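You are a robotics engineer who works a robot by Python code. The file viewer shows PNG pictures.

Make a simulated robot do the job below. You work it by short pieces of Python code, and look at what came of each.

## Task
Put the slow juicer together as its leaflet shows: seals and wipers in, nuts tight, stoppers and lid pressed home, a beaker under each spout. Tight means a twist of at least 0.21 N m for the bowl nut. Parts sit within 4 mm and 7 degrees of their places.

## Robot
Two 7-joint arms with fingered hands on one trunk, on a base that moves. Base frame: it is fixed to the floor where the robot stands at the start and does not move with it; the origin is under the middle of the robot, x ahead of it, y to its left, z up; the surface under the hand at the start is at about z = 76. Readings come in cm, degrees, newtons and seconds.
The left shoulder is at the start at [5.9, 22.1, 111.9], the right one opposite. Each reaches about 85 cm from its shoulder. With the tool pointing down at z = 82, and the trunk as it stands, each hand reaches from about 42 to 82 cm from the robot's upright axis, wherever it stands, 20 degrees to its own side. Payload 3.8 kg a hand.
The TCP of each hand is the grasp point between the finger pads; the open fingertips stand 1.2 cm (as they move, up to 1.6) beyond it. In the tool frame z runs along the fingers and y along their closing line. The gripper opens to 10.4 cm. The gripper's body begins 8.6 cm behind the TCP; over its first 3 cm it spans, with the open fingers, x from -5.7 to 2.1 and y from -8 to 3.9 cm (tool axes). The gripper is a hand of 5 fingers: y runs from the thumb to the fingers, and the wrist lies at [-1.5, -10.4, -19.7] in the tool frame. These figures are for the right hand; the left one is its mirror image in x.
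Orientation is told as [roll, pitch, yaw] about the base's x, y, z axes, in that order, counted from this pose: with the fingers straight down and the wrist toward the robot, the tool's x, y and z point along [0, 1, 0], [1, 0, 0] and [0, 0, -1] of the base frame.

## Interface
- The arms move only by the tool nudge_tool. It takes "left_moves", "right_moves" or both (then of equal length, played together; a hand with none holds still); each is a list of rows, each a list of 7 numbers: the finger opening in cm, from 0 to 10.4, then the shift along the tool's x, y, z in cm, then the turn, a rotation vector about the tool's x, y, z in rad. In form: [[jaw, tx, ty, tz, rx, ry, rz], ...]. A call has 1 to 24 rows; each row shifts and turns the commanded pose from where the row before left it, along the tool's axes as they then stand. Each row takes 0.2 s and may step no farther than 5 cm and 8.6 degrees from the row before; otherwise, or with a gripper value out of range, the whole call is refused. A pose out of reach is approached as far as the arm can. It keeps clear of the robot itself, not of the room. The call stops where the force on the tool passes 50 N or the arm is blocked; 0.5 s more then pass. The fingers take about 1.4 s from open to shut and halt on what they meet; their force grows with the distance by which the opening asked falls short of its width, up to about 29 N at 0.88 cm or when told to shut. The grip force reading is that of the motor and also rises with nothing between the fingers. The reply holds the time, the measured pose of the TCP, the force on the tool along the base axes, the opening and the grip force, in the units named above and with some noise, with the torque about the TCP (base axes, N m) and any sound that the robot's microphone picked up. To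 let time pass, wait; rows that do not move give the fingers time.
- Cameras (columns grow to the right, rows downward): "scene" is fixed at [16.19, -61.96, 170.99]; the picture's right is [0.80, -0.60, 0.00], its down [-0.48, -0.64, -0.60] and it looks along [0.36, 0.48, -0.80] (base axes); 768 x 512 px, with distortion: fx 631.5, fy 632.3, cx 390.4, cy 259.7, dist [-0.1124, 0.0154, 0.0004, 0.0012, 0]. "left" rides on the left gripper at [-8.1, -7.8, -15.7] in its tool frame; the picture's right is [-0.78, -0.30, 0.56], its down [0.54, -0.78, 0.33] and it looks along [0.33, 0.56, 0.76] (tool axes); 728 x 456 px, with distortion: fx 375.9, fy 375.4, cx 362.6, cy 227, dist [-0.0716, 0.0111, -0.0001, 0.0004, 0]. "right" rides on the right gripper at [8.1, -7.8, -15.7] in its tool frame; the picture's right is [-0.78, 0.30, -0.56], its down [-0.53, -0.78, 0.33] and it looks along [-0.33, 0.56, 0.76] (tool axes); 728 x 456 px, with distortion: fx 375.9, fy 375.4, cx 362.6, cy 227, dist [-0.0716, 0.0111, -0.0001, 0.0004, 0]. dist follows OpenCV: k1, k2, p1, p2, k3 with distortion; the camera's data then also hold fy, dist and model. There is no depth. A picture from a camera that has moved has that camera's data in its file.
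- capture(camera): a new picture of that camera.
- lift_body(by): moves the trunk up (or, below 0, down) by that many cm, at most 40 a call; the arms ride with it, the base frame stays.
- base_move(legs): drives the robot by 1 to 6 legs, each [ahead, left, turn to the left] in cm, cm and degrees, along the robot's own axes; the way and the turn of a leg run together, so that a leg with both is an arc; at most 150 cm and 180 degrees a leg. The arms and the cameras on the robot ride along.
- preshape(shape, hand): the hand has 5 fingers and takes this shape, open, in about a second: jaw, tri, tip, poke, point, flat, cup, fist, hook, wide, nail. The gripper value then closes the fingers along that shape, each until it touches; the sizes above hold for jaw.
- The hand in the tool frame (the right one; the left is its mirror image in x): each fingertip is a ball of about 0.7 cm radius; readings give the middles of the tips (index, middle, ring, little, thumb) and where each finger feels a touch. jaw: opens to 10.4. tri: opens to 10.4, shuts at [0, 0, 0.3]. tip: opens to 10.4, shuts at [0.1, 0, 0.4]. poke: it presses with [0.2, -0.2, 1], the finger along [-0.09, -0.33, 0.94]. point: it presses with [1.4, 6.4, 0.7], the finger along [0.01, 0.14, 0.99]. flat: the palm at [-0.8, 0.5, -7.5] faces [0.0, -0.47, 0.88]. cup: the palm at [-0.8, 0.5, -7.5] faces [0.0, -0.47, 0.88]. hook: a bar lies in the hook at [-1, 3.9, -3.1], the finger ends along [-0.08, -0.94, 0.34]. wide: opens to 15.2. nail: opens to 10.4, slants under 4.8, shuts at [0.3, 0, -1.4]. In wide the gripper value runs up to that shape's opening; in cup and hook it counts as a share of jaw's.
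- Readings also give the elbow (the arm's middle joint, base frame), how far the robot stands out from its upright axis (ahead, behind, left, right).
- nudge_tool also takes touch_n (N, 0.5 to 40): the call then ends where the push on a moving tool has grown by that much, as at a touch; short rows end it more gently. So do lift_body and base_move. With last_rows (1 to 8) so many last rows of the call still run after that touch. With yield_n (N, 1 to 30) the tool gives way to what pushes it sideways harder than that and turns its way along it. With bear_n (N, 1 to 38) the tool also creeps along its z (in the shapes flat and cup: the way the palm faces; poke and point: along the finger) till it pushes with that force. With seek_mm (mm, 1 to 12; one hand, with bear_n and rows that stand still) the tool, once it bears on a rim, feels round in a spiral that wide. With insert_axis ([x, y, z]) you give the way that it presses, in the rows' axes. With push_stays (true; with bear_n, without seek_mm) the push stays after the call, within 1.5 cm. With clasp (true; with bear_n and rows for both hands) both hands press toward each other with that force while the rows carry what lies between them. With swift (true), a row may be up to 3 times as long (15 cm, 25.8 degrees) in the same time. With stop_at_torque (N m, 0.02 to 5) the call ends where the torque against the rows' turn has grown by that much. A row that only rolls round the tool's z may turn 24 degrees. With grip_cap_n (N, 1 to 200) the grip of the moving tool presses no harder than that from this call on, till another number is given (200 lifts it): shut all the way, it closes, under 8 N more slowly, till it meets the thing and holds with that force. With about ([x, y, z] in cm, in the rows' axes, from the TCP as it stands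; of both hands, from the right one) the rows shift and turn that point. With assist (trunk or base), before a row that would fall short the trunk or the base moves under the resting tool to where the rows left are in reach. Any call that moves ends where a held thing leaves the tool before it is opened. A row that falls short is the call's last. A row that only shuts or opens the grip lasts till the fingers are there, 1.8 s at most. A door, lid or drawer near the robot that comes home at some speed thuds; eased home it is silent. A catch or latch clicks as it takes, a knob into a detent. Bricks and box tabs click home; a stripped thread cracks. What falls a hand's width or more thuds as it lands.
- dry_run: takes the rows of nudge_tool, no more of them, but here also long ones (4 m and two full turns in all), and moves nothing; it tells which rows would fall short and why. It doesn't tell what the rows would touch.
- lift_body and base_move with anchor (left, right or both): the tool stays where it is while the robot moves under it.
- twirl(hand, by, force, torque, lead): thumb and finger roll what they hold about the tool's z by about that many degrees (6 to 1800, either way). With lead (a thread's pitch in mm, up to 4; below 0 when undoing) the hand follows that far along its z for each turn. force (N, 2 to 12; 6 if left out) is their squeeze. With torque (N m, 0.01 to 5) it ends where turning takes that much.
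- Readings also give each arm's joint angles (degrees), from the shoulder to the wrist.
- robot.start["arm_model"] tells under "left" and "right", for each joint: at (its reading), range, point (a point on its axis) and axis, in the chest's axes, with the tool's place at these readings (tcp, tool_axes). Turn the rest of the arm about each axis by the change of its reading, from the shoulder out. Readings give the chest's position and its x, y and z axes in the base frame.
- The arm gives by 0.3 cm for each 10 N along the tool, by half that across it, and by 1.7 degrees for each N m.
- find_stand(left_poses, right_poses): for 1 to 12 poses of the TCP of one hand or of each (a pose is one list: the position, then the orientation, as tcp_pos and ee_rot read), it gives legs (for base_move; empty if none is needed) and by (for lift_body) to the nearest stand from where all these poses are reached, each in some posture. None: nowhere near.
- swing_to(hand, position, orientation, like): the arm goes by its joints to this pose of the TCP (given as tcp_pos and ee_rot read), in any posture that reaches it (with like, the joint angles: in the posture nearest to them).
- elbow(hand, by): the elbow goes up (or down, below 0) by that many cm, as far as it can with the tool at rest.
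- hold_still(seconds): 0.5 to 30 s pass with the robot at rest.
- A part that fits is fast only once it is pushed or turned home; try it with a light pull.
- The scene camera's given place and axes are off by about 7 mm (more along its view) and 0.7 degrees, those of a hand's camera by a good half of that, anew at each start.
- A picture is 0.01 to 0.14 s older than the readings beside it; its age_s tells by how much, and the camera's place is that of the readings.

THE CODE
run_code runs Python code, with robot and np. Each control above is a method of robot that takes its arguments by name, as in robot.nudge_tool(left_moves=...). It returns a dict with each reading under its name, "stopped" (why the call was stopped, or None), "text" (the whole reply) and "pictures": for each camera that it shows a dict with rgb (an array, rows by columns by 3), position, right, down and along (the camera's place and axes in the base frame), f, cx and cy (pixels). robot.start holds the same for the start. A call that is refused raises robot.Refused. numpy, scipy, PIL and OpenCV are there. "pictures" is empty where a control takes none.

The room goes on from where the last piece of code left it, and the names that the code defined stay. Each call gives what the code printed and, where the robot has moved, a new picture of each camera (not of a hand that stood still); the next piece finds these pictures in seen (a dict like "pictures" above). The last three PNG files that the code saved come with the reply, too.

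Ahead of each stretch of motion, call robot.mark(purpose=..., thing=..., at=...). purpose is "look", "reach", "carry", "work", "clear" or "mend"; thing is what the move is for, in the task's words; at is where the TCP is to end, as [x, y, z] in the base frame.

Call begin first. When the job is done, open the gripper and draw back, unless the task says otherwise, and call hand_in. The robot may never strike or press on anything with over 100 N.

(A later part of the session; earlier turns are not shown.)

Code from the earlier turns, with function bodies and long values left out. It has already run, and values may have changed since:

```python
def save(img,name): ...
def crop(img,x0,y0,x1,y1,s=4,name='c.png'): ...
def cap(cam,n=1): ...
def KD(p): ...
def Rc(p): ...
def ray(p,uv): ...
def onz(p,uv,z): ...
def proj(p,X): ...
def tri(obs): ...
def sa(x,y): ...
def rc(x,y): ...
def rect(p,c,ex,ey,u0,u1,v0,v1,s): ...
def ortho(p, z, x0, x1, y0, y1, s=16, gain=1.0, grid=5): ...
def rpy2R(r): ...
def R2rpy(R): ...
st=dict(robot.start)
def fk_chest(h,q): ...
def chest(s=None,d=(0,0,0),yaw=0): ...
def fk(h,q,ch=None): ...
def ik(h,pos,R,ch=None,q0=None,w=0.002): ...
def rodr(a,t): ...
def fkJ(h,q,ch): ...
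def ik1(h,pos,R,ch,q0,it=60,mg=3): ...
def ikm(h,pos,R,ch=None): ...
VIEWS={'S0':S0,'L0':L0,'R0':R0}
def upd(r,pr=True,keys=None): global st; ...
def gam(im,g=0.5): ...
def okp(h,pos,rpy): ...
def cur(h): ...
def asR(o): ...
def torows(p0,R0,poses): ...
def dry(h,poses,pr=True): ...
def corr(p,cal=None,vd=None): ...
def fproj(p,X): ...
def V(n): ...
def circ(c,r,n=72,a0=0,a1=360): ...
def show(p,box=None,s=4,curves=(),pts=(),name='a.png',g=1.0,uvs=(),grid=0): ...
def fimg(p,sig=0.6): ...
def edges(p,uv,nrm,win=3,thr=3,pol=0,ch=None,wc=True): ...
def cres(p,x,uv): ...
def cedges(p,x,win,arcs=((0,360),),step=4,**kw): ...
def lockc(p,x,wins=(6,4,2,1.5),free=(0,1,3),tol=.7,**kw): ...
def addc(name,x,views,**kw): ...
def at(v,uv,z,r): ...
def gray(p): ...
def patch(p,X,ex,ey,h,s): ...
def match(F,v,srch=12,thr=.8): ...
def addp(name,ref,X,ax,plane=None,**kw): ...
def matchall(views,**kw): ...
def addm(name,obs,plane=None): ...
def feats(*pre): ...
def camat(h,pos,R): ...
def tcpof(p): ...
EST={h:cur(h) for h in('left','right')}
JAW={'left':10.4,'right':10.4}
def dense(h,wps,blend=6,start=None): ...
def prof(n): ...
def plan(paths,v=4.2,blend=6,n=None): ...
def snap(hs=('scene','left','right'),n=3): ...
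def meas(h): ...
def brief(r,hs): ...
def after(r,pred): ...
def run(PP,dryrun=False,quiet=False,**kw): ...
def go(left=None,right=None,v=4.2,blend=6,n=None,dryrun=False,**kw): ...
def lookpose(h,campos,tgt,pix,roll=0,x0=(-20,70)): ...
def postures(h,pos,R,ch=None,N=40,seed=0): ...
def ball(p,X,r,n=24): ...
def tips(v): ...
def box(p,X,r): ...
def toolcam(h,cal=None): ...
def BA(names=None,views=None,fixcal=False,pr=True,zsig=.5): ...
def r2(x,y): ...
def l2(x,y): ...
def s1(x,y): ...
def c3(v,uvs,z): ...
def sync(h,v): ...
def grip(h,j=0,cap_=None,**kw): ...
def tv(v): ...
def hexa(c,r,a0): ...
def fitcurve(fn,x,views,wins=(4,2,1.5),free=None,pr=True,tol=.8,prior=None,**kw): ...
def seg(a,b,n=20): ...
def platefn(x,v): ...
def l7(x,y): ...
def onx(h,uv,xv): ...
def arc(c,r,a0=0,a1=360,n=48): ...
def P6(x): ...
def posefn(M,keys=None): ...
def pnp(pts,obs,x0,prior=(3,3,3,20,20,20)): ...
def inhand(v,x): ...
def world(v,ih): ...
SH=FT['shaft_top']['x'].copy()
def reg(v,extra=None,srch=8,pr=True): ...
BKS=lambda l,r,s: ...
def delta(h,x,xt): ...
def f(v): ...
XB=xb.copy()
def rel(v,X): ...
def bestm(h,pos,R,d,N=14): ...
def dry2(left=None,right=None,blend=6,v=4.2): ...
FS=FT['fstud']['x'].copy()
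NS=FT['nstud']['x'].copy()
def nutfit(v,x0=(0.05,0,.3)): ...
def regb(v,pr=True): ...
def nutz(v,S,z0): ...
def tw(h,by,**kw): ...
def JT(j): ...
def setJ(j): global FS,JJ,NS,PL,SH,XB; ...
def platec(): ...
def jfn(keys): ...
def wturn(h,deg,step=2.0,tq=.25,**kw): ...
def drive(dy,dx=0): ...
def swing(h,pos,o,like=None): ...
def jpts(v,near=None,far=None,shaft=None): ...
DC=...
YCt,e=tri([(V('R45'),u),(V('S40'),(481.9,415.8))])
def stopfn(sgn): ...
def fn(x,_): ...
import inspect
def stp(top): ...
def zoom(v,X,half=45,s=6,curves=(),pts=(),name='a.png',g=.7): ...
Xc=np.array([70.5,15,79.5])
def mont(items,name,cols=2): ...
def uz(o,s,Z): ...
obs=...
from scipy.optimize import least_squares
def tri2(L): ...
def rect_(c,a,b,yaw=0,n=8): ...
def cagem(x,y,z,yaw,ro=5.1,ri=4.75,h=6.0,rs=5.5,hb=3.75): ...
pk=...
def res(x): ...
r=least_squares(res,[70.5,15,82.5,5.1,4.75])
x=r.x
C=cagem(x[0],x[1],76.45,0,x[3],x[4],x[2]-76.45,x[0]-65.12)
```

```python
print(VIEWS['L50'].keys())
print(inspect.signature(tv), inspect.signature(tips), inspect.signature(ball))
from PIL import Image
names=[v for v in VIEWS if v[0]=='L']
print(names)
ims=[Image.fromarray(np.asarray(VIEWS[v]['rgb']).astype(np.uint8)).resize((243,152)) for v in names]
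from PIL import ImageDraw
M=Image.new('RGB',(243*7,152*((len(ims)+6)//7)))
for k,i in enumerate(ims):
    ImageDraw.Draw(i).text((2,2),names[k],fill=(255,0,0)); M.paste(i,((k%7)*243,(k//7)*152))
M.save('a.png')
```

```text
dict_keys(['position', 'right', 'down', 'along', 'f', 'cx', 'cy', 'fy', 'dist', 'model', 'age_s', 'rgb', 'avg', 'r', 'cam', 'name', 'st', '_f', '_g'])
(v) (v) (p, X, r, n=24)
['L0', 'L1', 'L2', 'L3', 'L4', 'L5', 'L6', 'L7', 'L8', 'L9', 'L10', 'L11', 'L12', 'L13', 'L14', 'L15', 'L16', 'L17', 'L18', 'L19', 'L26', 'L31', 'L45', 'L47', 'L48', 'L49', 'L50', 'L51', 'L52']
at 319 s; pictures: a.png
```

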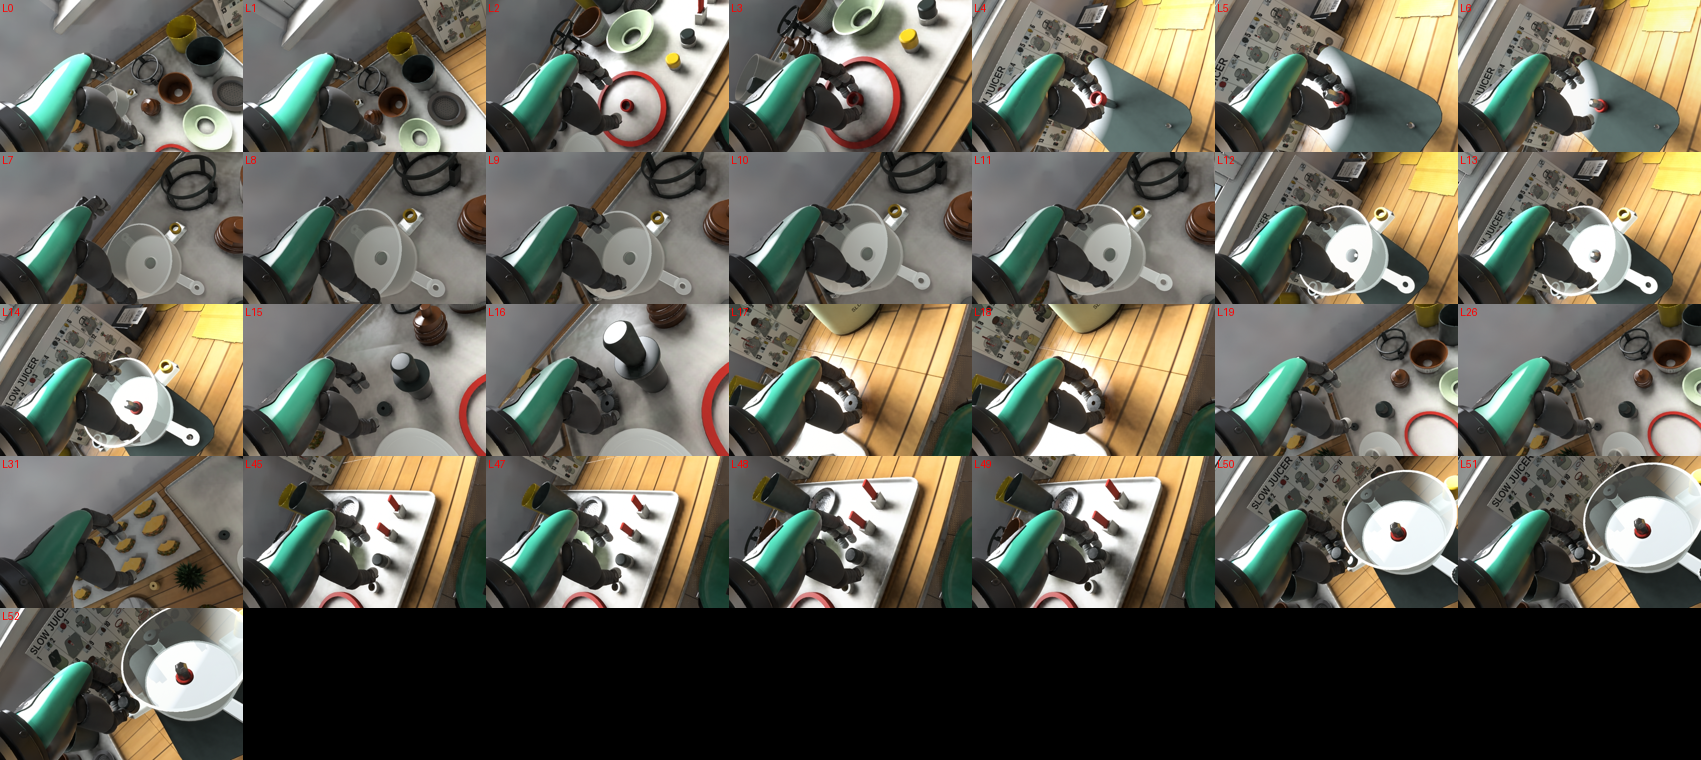

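```python
for v in ('L9','L10','L11','L13','L15','L45'):
    s_=VIEWS[v]['st']; print(v,{k:s_[k] for k in s_ if k in('left_opening','left_fingertips','left_touch','left_finger_force','left_shape')})
def tproj(v,Xt):
    tp,tR=tcpof(VIEWS[v]); return tp+np.asarray(Xt)@tR.T
def gridyz(v,x,ys,zs):
    return [tproj(v,np.vstack([seg([x,y,zs[0]],[x,y,zs[-1]],30) for y in ys]+[seg([x,ys[0],z],[x,ys[-1],z],30) for z in zs]))]
v='L9'
show(V(v),box=(230,130,450,440),s=3.3,curves=gridyz(v,-.6,[3,4,5,6,7],[-5,-4,-3,-2,-1,0,1])+gridyz(v,0,[-3,-4,-5,-6,-7],[-5,-4,-3,-2,-1,0,1]),name='a.png',g=.55)
v='L45'
show(V(v),box=(230,130,450,440),s=3.3,curves=gridyz(v,-.6,[2,3,4,5,6],[-5,-4,-3,-2,-1,0,1])+gridyz(v,0,[-2,-3,-4,-5,-6],[-5,-4,-3,-2,-1,0,1]),name='b.png',g=.55)
```

```text
L9 {'left_opening': 8.29, 'left_finger_force': 0.0, 'left_shape': 'tri', 'left_fingertips': [[-0.82, 4.75, 0.38], [0.88, 4.71, 0.4], [2.54, -0.76, -5.48], [3.7, -0.77, -6.19], [0.03, -4.91, 0.3]], 'left_touch': [None, [0.95, 6.24, -0.32], None, None, None]}
L10 {'left_opening': 9.9, 'left_finger_force': 0.0, 'left_shape': 'tri', 'left_fingertips': [[-0.98, 5.88, 0.32], [0.89, 5.69, 0.52], [2.54, -0.76, -5.48], [3.61, -0.77, -6.25], [-0.21, -4.9, 0.53]], 'left_touch': [None, [1.16, 6.87, -1.67], None, None, [-0.29, -5.62, 0.39]]}
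L11 {'left_opening': 9.94, 'left_finger_force': 0.0, 'left_shape': 'tri', 'left_fingertips': [[-0.98, 5.88, 0.32], [0.86, 5.55, 0.51], [2.54, -0.76, -5.48], [3.61, -0.77, -6.25], [-0.12, -4.92, 0.44]], 'left_touch': [None, [1.12, 6.84, -1.86], None, None, [-0.2, -5.68, 0.44]]}
L13 {'left_opening': 9.96, 'left_finger_force': 0.0, 'left_shape': 'tri', 'left_fingertips': [[-0.98, 5.88, 0.32], [0.88, 5.63, 0.53], [2.54, -0.76, -5.48], [3.61, -0.77, -6.25], [0.02, -4.98, 0.46]], 'left_touch': [None, [0.97, 6.88, -1.27], None, None, [-0.02, -5.81, 0.29]]}
L15 {'left_opening': 4.72, 'left_finger_force': 0.0, 'left_shape': 'tri', 'left_fingertips': [[-0.81, 3.14, 0.45], [0.94, 3.03, 0.48], [2.54, -0.76, -5.48], [3.61, -0.77, -6.25], [-0.02, -3.15, 0.26]], 'left_touch': [None, None, None, None, [0.03, -5.58, -1.92]]}
L45 {'left_opening': 4.15, 'left_finger_force': 0.0, 'left_shape': 'tri', 'left_fingertips': [[-0.85, 2.82, 0.32], [0.71, 2.82, 0.35], [2.5, -0.8, -5.54], [3.6, -0.81, -6.18], [0.01, -2.92, 0.37]], 'left_touch': [[-0.69, 1.07, 0.39], [0.68, 1.11, 0.35], None, None, [0.02, -1.35, 0.3]]}
at 319 s; pictures: a.png, b.png
```

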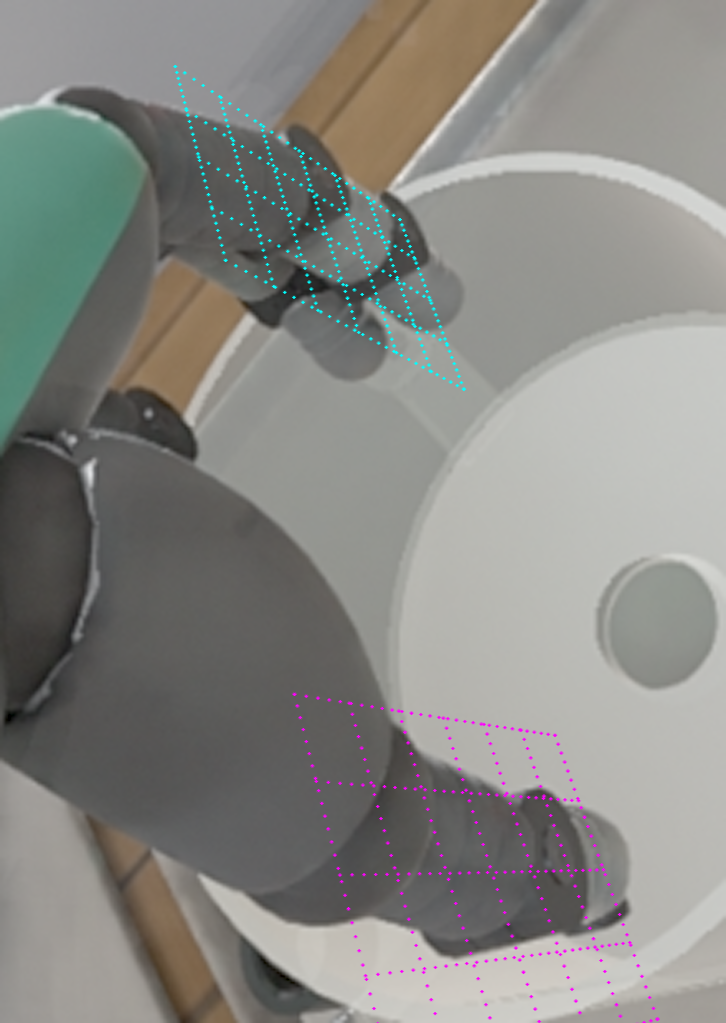

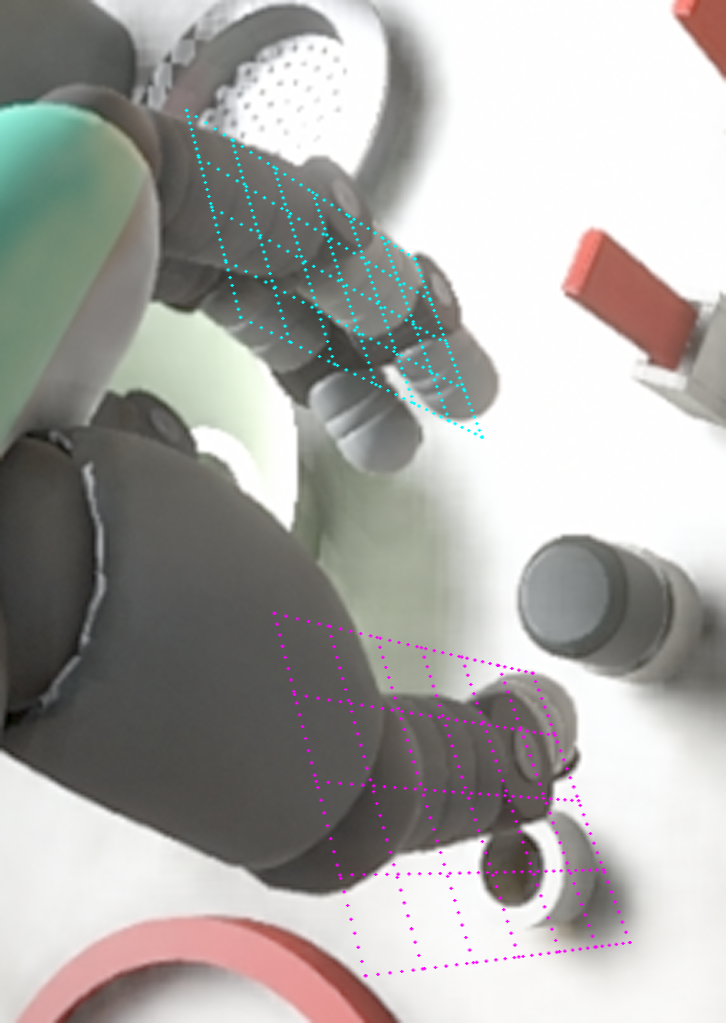

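```python
print(robot.start['arm_model']['left'])
for yaw in (10,0,-10,-20,-30):
    print('yaw',yaw)
    p0,R0=EST['left']
    dry('left',[(p0+[0,0,8],-17),([70.8,15,95],yaw),([70.8,15,81],yaw),([70.8,15,100],yaw),([47.7,-33.85,106],yaw-13.5),([47.7,-33.85,95.3],yaw-13.5)])
```

```text
{'at': [65.09, 27.2, -25.46, 113.5, 35.53, -115.15, 36.09], 'range': [[-66.0, 170.0], [-23.0, 147.0], [-147.0, 147.0], [2.0, 144.0], [-164.0, 164.0], [-115.0, 115.0], [-172.0, 172.0]], 'point': [[3.97, 15.21, 0.02], [3.97, 22.11, 0.02], [11.04, 26.12, -3.26], [29.18, 34.33, -8.73], [34.02, 29.53, -0.23], [38.27, 17.65, 18.16], [42.28, 17.65, 14.4]], 'axis': [[0.0, -1.0, 0.0], [0.421, 0.0, 0.9071], [-0.8067, -0.4572, 0.3744], [0.1935, -0.8031, -0.5636], [-0.1903, 0.5329, -0.8245], [-0.4018, -0.8086, -0.4298], [-0.7299, -0.0006, 0.6835]], 'slides': [False, False, False, False, False, False, False], 'tcp': [51.94, 16.16, 0.52], 'tool_axes': [[-0.001, 1.0, -0.0002], [0.9852, 0.001, 0.1716], [0.1716, 0.0, -0.9852]]}
yaw 10
every row is in reach
left fingertips at the last pose, as now bent (base frame): [[48.8, -35.3, 94.6], [47.8, -33.4, 95.0], [47.3, -31.8, 101.6], [47.3, -30.5, 102.1], [46.8, -34.1, 94.9]]
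yaw 0
every row is in reach
left fingertips at the last pose, as now bent (base frame): [[48.6, -35.5, 94.6], [47.9, -33.4, 95.0], [47.7, -31.8, 101.6], [47.9, -30.5, 102.1], [46.9, -34.0, 94.9]]
yaw -10
every row is in reach
left fingertips at the last pose, as now bent (base frame): [[48.4, -35.7, 94.6], [48.1, -33.5, 95.0], [48.1, -31.9, 101.6], [48.6, -30.7, 102.1], [46.9, -33.9, 94.9]]
yaw -20
every row is in reach
left fingertips at the last pose, as now bent (base frame): [[48.1, -35.9, 94.6], [48.2, -33.6, 95.0], [48.6, -32.0, 101.6], [49.2, -30.9, 102.1], [47.0, -33.8, 94.9]]
yaw -30
every row is in reach
left fingertips at the last pose, as now bent (base frame): [[47.9, -36.0, 94.6], [48.3, -33.8, 95.0], [48.9, -32.3, 101.6], [49.8, -31.3, 102.1], [47.1, -33.7, 94.9]]
at 319 s; pictures: scene
```

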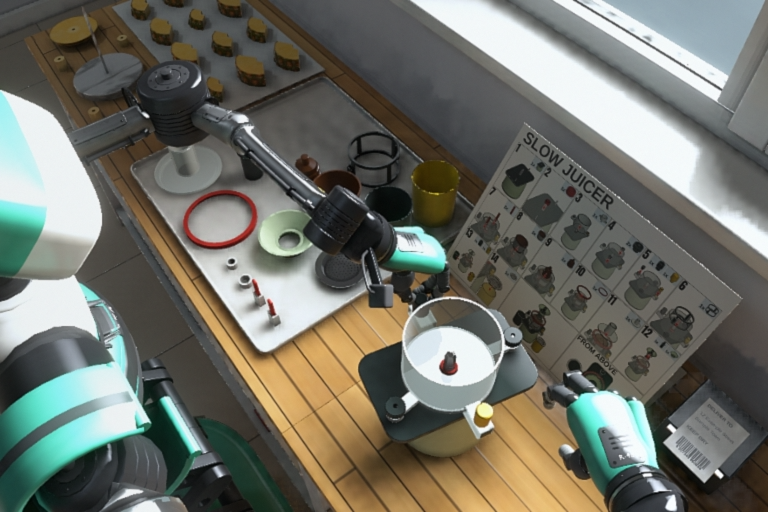

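```python
CG=np.array([70.82,15.0,82.0])
robot.mark(purpose='clear',thing='dark stopper',at=[52,-19,103])
p0,R0=EST['left']; p0=p0.copy(); R0=R0.copy()
grip('left',3.8)
go(left=[(p0+[0,.3,3.5],R0),([52.5,-17,103],-14)],blend=3)
robot.mark(purpose='reach',thing='wiper cage',at=[70.6,15,80.4])
r=robot.preshape(shape='tip',hand='left'); upd(r,False); JAW['left']=10.4
go(left=[([66,8,97],-3,5),([70.55,15,91],0,3.6),([70.55,15,85],0,3.6)],blend=4)
vs=snap(); print(vs); print(st['left_fingertips'])
reg(vs[1])
C=cagem(CG[0],CG[1],76.45,0,5.2,4.85,5.55,5.68)
show(V(vs[1]),box=(200,100,600,456),s=2.6,curves=C,name='a.png',g=.6)
zoom(vs[2],SH+[2,8,0],half=60,s=6,name='b.png')
```

```text
left tcp [50.02, -24.28, 94.42] [0.0, -0.2, -16.6] F [0.0, -0.7, -0.1] T [-0.01, 0.02, 0.02] open 3.99 grip 0.0 q [102.0, 3.8, -88.2, 90.1, 56.7, -79.5, 72.3] est [ 50.01 -24.17  94.37] [  0.11  -0.21 -16.66]
  > left_mean force: [3.39, 1.18, 0.96]
  > right_mean force: [0.03, -0.04, -0.15]
  > left joints allow a turn about the tool's z of: [120.0, -70.0]
  > stops so far: 1
[[-0.77, 2.6, 0.43], [0.93, 2.63, 0.42], [2.57, -0.81, -5.59], [3.76, -0.82, -6.18], [-0.02, -2.69, 0.35]]
left tcp [52.2, -17.29, 102.76] [-0.1, 0.5, -14.6] F [-0.4, -0.5, 0.2] T [0.0, 0.0, 0.01] open 3.99 grip 0.0 q [107.5, 14.3, -80.5, 93.8, 65.0, -85.0, 64.6] est [ 52.24 -17.28 102.76] [ -0.06   0.47 -14.51]
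  > left joints allow a turn about the tool's z of: [120.0, -90.0]
  > stops so far: 1
left tcp [70.58, 14.6, 84.76] [-0.1, -0.1, 0.0] F [0.2, -0.5, 0.3] T [0.01, 0.01, -0.02] open 3.65 grip 0.2 q [88.8, 38.7, -84.2, 68.1, 61.1, -54.1, 37.0] est [70.56 14.88 84.91] [-0.02 -0.03  0.03]
  > left joints allow a turn about the tool's z of: [60.0, -70.0]
  > stops so far: 1
views ['S53', 'L53', 'R53']
['S53', 'L53', 'R53']
[[-0.04, 2.43, 0.41], [0.88, -0.41, -4.68], [2.5, -0.66, -5.49], [3.55, -0.85, -6.12], [0.03, -2.62, 0.24]]
L53 n 1 med 0.02 [-0.02 -0.01 -0.    0.01 -0.01 -0.  ]
at 327 s; pictures: scene, left, a.png, b.png
```

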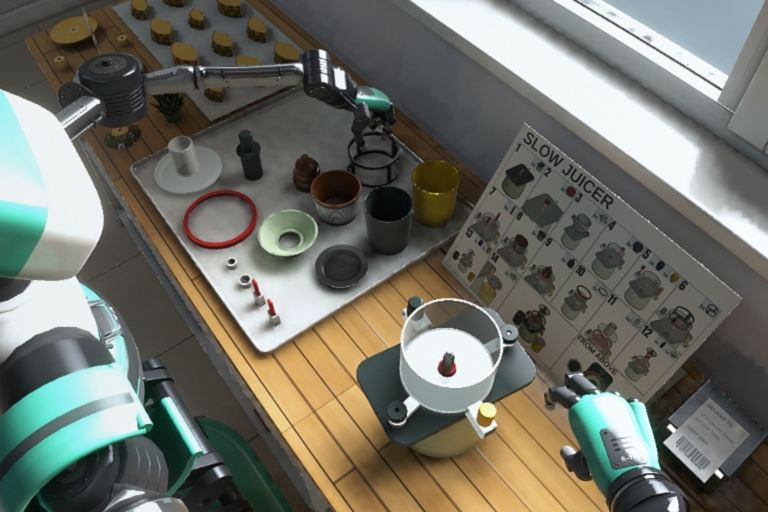

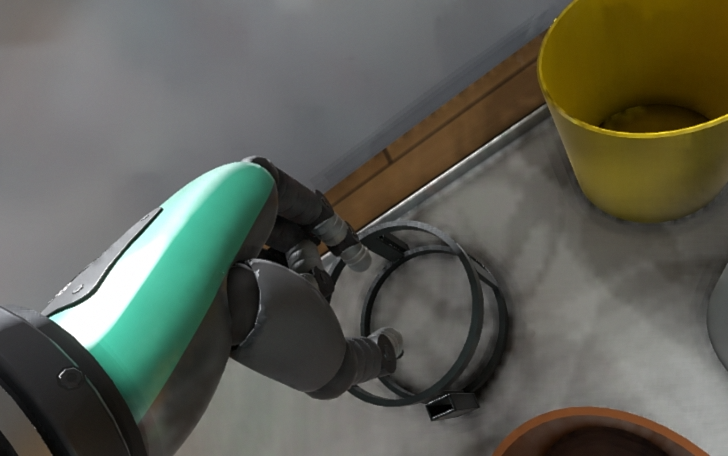

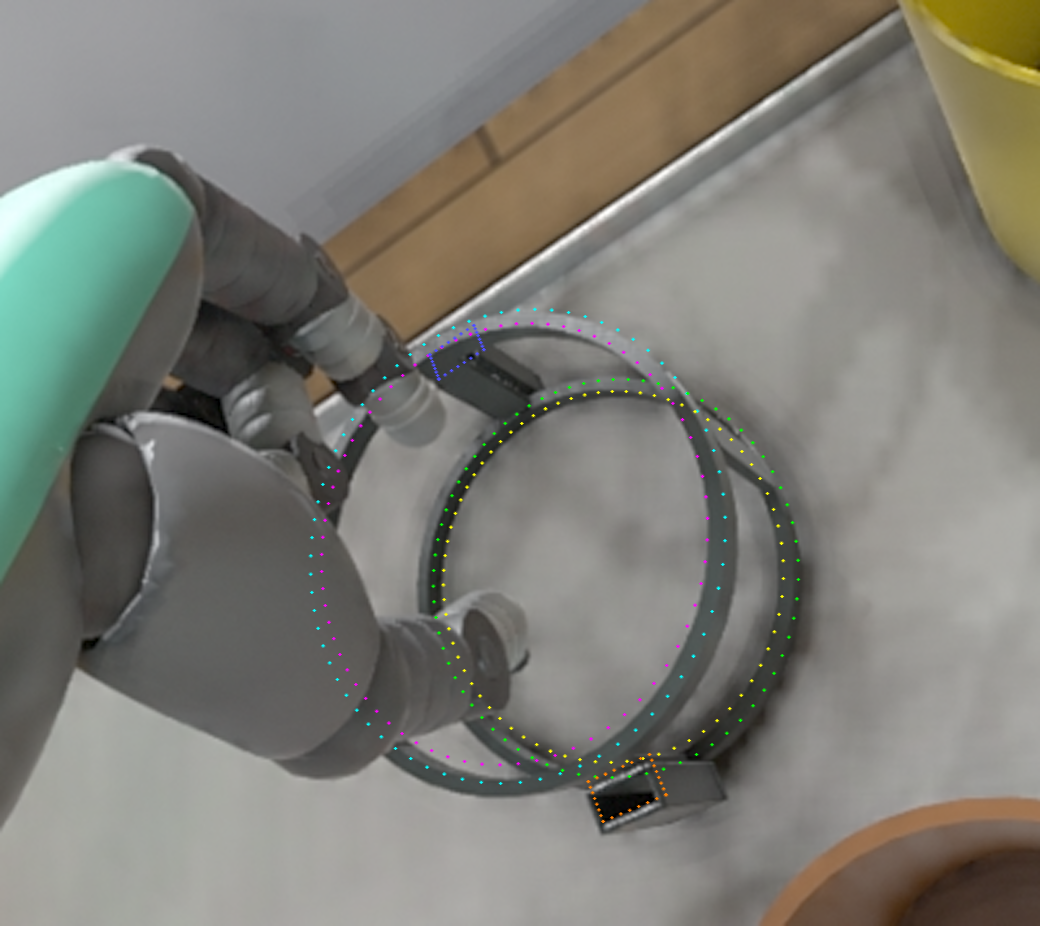

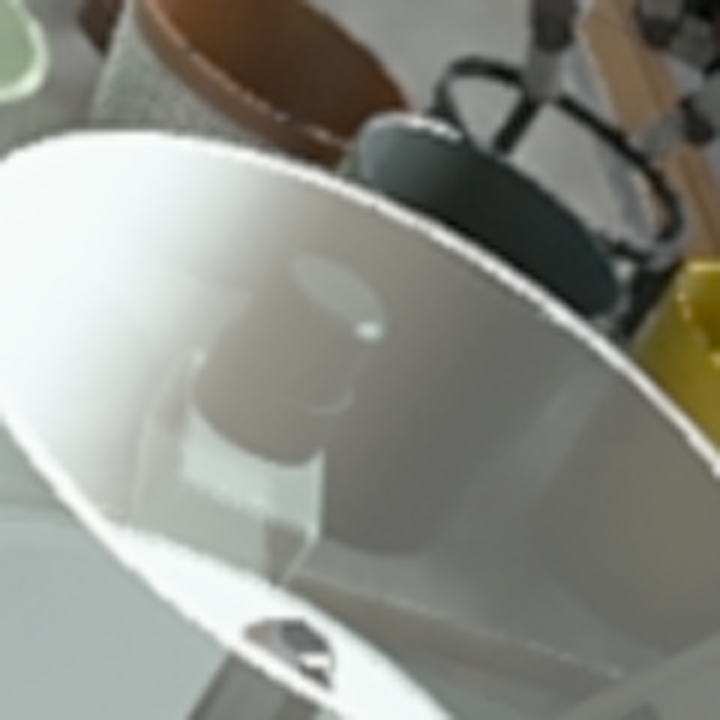

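```python
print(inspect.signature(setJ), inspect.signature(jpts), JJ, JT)
p=V('L53')
o=(200,100); s=2.6
P=[onz(p,uz(o,s,Z),80.2) for Z in [(602,833),(663,805),(588,789),(650,762)]]
print(np.array(P))
def res(x):
    out=[]
    for L,r,z in(([(540,313),(620,335),(690,400),(470,321)],5.2,82),([(705,520),(697,620),(640,718),(560,762),(480,768),(700,450)],4.85,82),([(800,560),(790,650),(745,725)],5.2,76.45),([(450,530),(490,445),(560,405),(620,397)],4.85,76.45)):
        for Z in L:
            Q=onz(p,uz(o,s,Z),z+x[2]); out.append(np.hypot(Q[0]-x[0],Q[1]-x[1])-r)
    return np.array(out)
r=least_squares(res,[70.8,15,0]); print(r.x,r.fun)
print(tcpof(VIEWS['L53'])[0], rel('L53',np.array([r.x[0],r.x[1],82+r.x[2]])), EST['left'][0])
```

```text
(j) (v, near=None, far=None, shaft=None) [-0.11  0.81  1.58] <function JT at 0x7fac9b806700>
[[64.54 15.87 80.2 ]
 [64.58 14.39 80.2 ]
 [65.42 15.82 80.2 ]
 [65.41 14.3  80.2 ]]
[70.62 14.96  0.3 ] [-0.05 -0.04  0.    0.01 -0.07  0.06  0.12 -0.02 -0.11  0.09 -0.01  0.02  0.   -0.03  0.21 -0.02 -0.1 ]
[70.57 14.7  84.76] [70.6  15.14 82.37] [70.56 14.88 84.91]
at 327 s; pictures: none, as the robot has not moved
```

```python
go(left=[([70.42,15.17,83.5],0,3.4),([70.42,15.17,80.65],0,3.4)],n=6,blend=.5,touch_n=3)
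robot.mark(purpose='reach',thing='wiper cage',at=[70.4,15.2,80.6])
grip('left',7.2)
vs=snap(('left',)); print(st['left_fingertips'])
show(V(vs[0]),box=(200,100,600,456),s=2.6,curves=C,name='a.png',g=.6)
```

```text
left tcp [70.57, 15.02, 80.83] [-0.1, -0.1, 0.0] F [0.1, 1.0, 1.0] T [0.02, 0.01, -0.01] open 3.51 grip 0.1 q [84.8, 37.5, -84.4, 65.1, 59.2, -49.8, 37.0] est [70.5  15.14 80.67] [-0.03 -0.06  0.03]
  > left joints allow a turn about the tool's z of: [50.0, -70.0]
  > stops so far: 1
left tcp [70.56, 15.05, 80.87] [-0.2, -0.3, 0.1] F [0.8, 0.7, 0.0] T [-0.01, -0.07, 0.0] open 7.07 grip 0.1 q [84.8, 37.6, -84.4, 65.3, 59.0, -49.8, 37.2] est [70.55 15.13 80.69] [-0.06 -0.16  0.07]
  > left_mean force: [0.13, -0.17, 0.23]
  > left_touch: [[-0.32, 4.71, -1.64], -, -, -, [0.16, -5.14, -1.71]]
  > right_mean force: [0.1, 0.25, 0.02]
  > left joints allow a turn about the tool's z of: [50.0, -70.0]
  > stops so far: 1
[[-0.01, 3.4, 0.53], [0.88, -0.41, -4.68], [2.5, -0.66, -5.49], [3.59, -0.82, -6.25], [-0.05, -3.65, 0.48]]
views ['L54']
[[-0.01, 3.4, 0.53], [0.88, -0.41, -4.68], [2.5, -0.66, -5.49], [3.59, -0.82, -6.25], [-0.05, -3.65, 0.48]]
at 331 s; pictures: scene, left, a.png
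```

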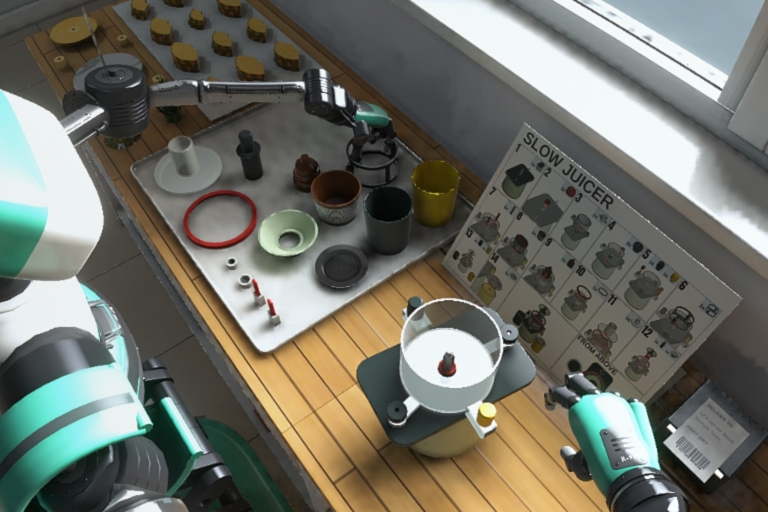

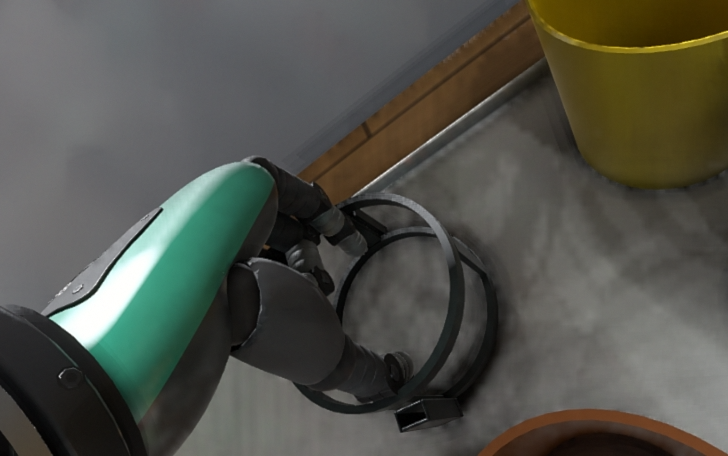

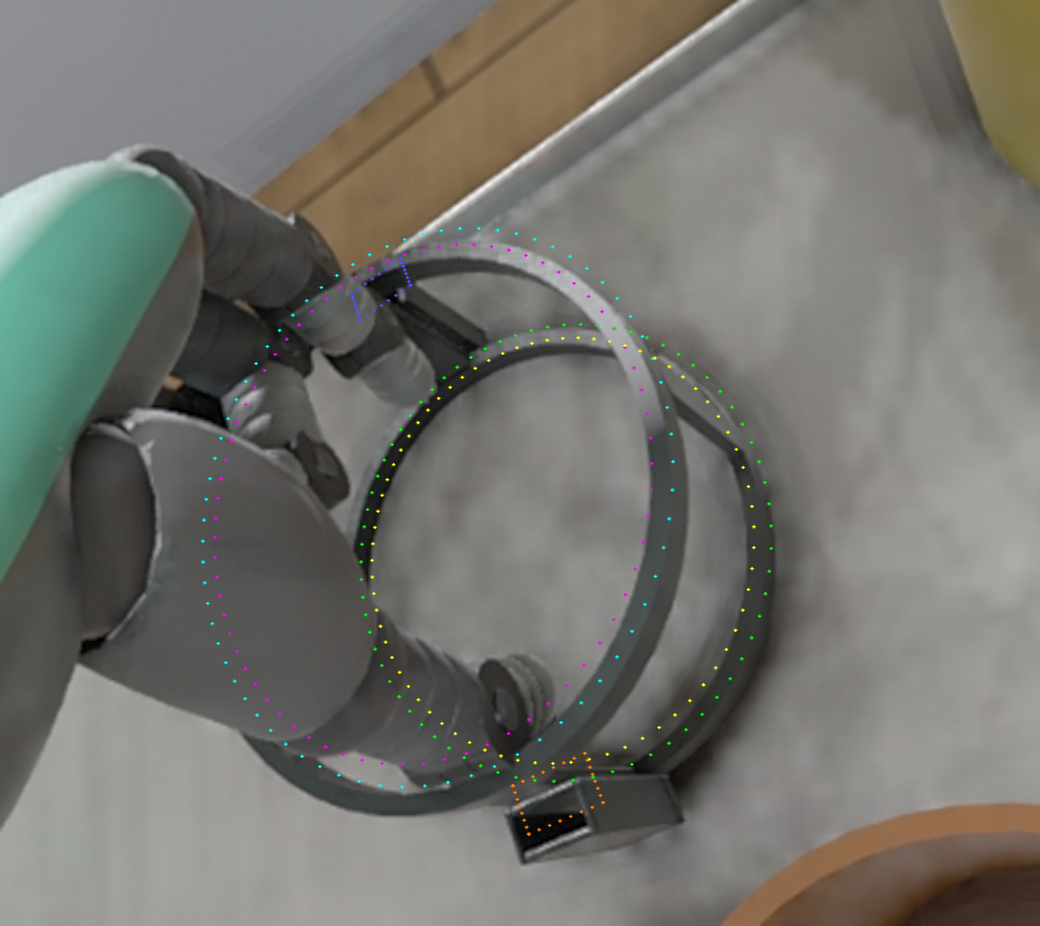

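```python
vs=snap(('scene','right'),n=4); print(vs)
reg(vs[1])
print(SH,NS,FS,XB,DC,YCt)
def jc(): return [circ(XB[:3],6.63),circ(XB[:3],6.31),circ(SH,.5)]
zoom(vs[0],SH,half=95,s=5.5,name='a.png',curves=jc(),pts=[NS,FS,SH],g=.9)
q=V(vs[1]); show(q,box=(20,80,330,330),s=3.6,curves=jc(),pts=[NS,FS,SH],name='b.png',g=.9)
```

```text
views ['S55', 'R55']
['S55', 'R55']
R55 n 19 med 0.09 [-0.04 -0.03  0.06  0.   -0.03  0.04]
[ 47.76 -33.82  94.51] [ 37.76 -34.55  92.23] [ 57.45 -36.18  92.24] [ 47.68 -33.98  90.09  -0.09   0.15 -13.19] [ 49.92 -24.85  93.22] [ 45.56 -42.8   93.38]
at 331 s; pictures: a.png, b.png
```

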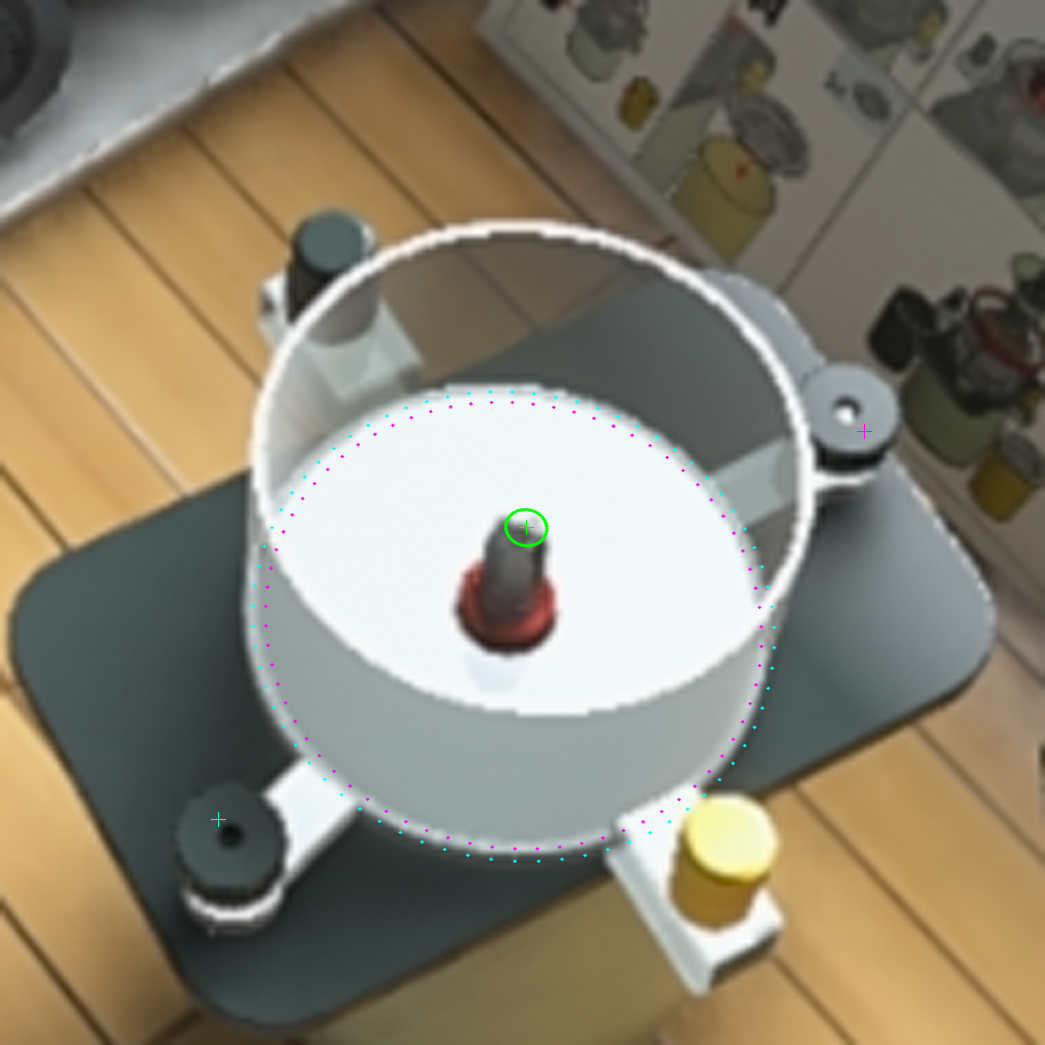

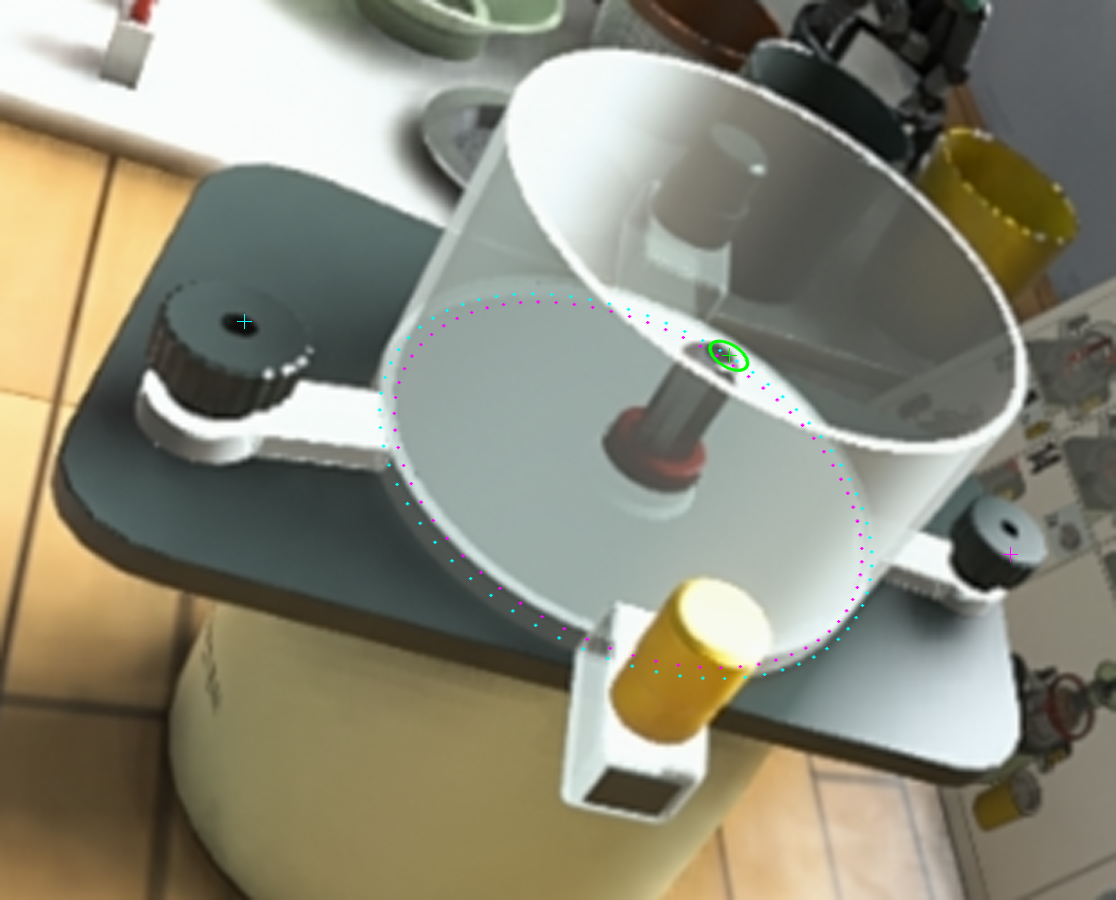

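```python
u=fproj(V('S55'),np.array([SH]))[0]; oS=(int(u[0]-95),int(u[1]-95))
F={'near':((231,834),(240,324)),'far':((846,410),(1010,529)),'yel':((730,835),(724,622)),'dark':((331,237),(740,150))}
TT={}
for k,(a,b) in F.items():
    TT[k],e=tri2([('S55',uz(oS,5.5,a)),('R55',uz((20,80),3.6,b))]); print(k,TT[k],e)
d=TT['far']-TT['near']; print('nut line',np.degrees(np.arctan2(d[1],d[0])),np.linalg.norm(d),(TT['far']+TT['near'])/2)
d=TT['dark']-TT['yel']; print('spout line',np.degrees(np.arctan2(d[1],d[0]))-90,np.linalg.norm(d),(TT['dark']+TT['yel'])/2)
d=FS-NS; print('old',np.degrees(np.arctan2(d[1],d[0])),(FS+NS)/2)
d=DC-YCt; print('old',np.degrees(np.arctan2(d[1],d[0]))-90,(DC+YCt)/2)
# rim centre line
pkS=[(520,228),(380,262),(280,360),(257,470),(300,590),(420,685),(560,712),(700,677),(790,570),(808,470),(770,345),(660,255)]
pkR=[(610,55),(540,72),(512,125),(550,220),(650,325),(800,420),(930,446),(1005,418),(1020,360),(970,255),(850,150),(720,80)]
def res(x):
    out=[]
    for v,o,s,L in(('S55',oS,5.5,pkS),('R55',(20,80),3.6,pkR)):
        for Z in L:
            Q=onz(V(v),uz(o,s,Z),x[2]); out.append(np.hypot(Q[0]-x[0],Q[1]-x[1])-x[3])
    return np.array(out)
r=least_squares(res,[47.7,-33.9,98.4,6.47]); print(r.x,r.fun.round(2))
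```

```text
near [ 37.62 -35.18  92.69] 0.12413418551818722
far [ 57.3  -35.58  92.69] 0.2545951106185953
yel [ 46.12 -42.94  94.94] 0.027744017620989325
dark [ 49.19 -24.5   94.85] 0.5465658217425471
nut line -1.173073209668946 19.685934730288892 [ 47.46 -35.38  92.69]
spout line -9.446339476181834 18.69262568937212 [ 47.65 -33.72  94.9 ]
old -4.753141706956577 [ 47.61 -35.37  92.24]
old -13.651537588862098 [ 47.74 -33.82  93.3 ]
[ 47.51 -33.9   98.33   6.45] [-0.01 -0.01  0.04  0.06  0.1   0.08  0.08  0.19  0.03  0.    0.19  0.16  0.07  0.11  0.06 -0.17 -0.3  -0.11 -0.1  -0.03 -0.02 -0.01 -0.3  -0.13]
at 331 s; pictures: none, as the robot has not moved
```

```python
JY=-9.7; JC=np.array([47.6,-33.8])
robot.mark(purpose='carry',thing='wiper cage',at=[47.8,-33.8,94.7])
p0,R0=EST['left']; p0=p0.copy()
go(left=[(p0+[0,0,1.5],0),(p0+[0,0,6],0)],n=6,blend=.5)
vs=snap(('scene','left')); print(st['left_fingertips'])
show(V(vs[1]),box=(200,100,600,456),s=2.6,name='a.png',g=.6)
zoom(vs[0],p0+[0,0,5],half=45,s=8,name='b.png',g=.6)
```

```text
left tcp [70.73, 15.06, 86.63] [-0.2, -0.2, 0.1] F [0.1, -0.1, -0.5] T [-0.01, -0.01, 0.0] open 6.25 grip 0.1 q [90.2, 39.3, -83.3, 68.6, 62.2, -55.9, 35.8] est [70.6  15.11 86.69] [-0.04 -0.07  0.04]
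  > left joints allow a turn about the tool's z of: [60.0, -80.0]
  > stops so far: 1
views ['S56', 'L56']
[[0.02, 3.66, 0.51], [0.87, -0.42, -5.02], [2.47, -0.62, -5.8], [3.63, -0.76, -6.41], [0.1, -3.5, 0.42]]
at 333 s; pictures: scene, left, a.png, b.png
```

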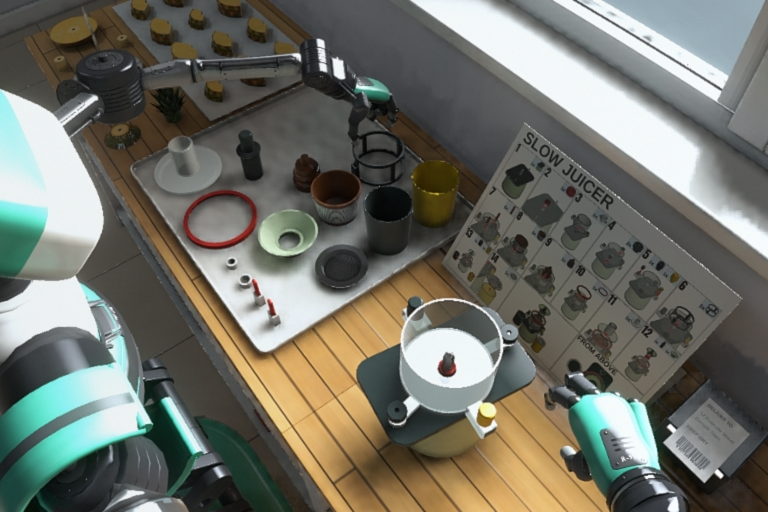

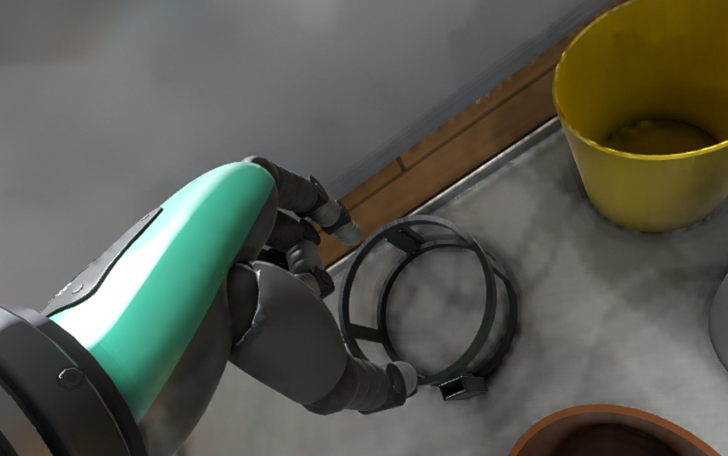

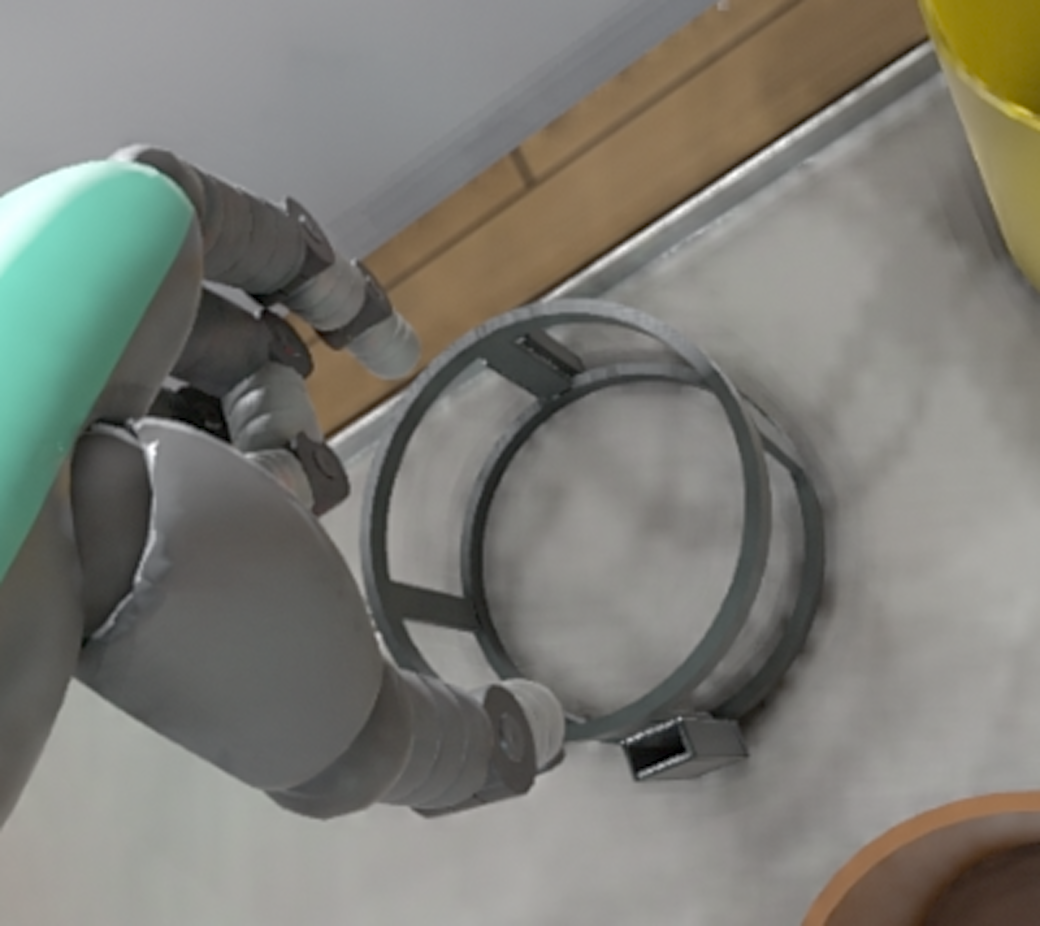

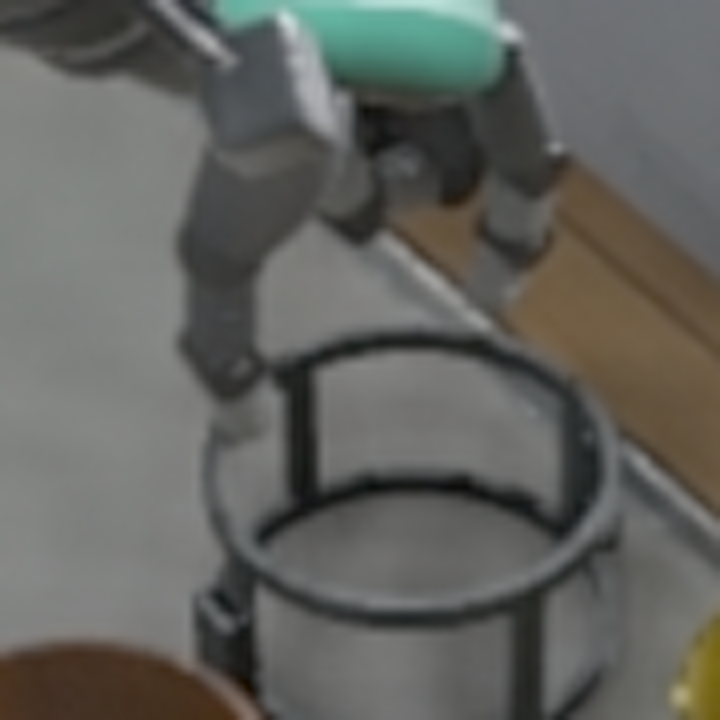

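```python
print(JAW); print(st['text'])
import dis
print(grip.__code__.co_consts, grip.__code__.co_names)
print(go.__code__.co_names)
```

```text
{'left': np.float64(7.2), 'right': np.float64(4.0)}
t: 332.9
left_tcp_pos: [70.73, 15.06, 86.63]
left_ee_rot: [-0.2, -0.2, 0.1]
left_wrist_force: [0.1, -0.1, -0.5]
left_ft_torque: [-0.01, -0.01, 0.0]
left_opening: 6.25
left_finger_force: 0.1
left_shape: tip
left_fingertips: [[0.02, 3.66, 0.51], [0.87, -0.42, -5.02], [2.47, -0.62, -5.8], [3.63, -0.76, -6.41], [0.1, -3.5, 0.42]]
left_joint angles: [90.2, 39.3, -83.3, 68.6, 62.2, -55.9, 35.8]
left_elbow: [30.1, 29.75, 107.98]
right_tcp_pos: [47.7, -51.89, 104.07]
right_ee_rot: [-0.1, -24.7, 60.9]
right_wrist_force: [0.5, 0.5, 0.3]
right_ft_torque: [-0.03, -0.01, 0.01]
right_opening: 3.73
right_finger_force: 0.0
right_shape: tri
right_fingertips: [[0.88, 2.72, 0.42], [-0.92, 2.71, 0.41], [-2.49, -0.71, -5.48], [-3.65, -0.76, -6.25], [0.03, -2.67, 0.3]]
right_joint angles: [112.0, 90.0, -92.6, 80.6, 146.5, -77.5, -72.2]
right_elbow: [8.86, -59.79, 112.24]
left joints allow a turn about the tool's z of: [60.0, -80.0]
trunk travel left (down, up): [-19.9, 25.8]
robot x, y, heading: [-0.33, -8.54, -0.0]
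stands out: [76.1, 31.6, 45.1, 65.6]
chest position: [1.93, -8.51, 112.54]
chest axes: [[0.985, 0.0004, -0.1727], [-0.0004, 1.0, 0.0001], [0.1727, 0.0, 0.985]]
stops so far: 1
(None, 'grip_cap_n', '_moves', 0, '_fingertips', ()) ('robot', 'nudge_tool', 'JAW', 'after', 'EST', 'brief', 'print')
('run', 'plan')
at 333 s; pictures: none, as the robot has not moved
```

```python
r=robot.hold_still(seconds=0.5); print(r['left_opening'],r['left_fingertips'],r.get('left_touch'))
p=V('L56'); o=(200,100); s=2.6
def res(x):
    out=[]
    for L,r,z in(([(560,298),(650,315),(725,380),(470,330),(400,410),(361,530)],5.2,82),([(742,470),(735,580),(680,675),(600,720),(705,375)],4.85,82),([(826,530),(810,640),(765,705)],5.2,76.45),([(484,540),(510,460),(570,402),(650,386)],4.85,76.45)):
        for Z in L:
            Q=onz(p,uz(o,s,Z),z+x[2]); out.append(np.hypot(Q[0]-x[0],Q[1]-x[1])-r)
    return np.array(out)
r=least_squares(res,[70.8,15,0]); print(r.x,r.fun)
print(np.array([onz(p,uz(o,s,Z),80.2+r.x[2]) for Z in [(634,781),(693,757),(621,742),(682,717)]]))
```

```text
7.02 [[-0.07, 4.3, 0.35], [0.85, -0.33, -4.75], [2.51, -0.68, -5.56], [3.55, -0.82, -6.2], [-0.02, -4.41, 0.25]] None
[71.4  14.72  0.59] [ 0.09  0.01 -0.04  0.1  -0.09 -0.02 -0.07 -0.03  0.03 -0.05  0.03 -0.01  0.02  0.07 -0.05  0.04  0.04 -0.16]
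[[65.5  15.73 80.79]
 [65.47 14.26 80.79]
 [66.35 15.67 80.79]
 [66.29 14.13 80.79]]
at 334 s; pictures: scene
```

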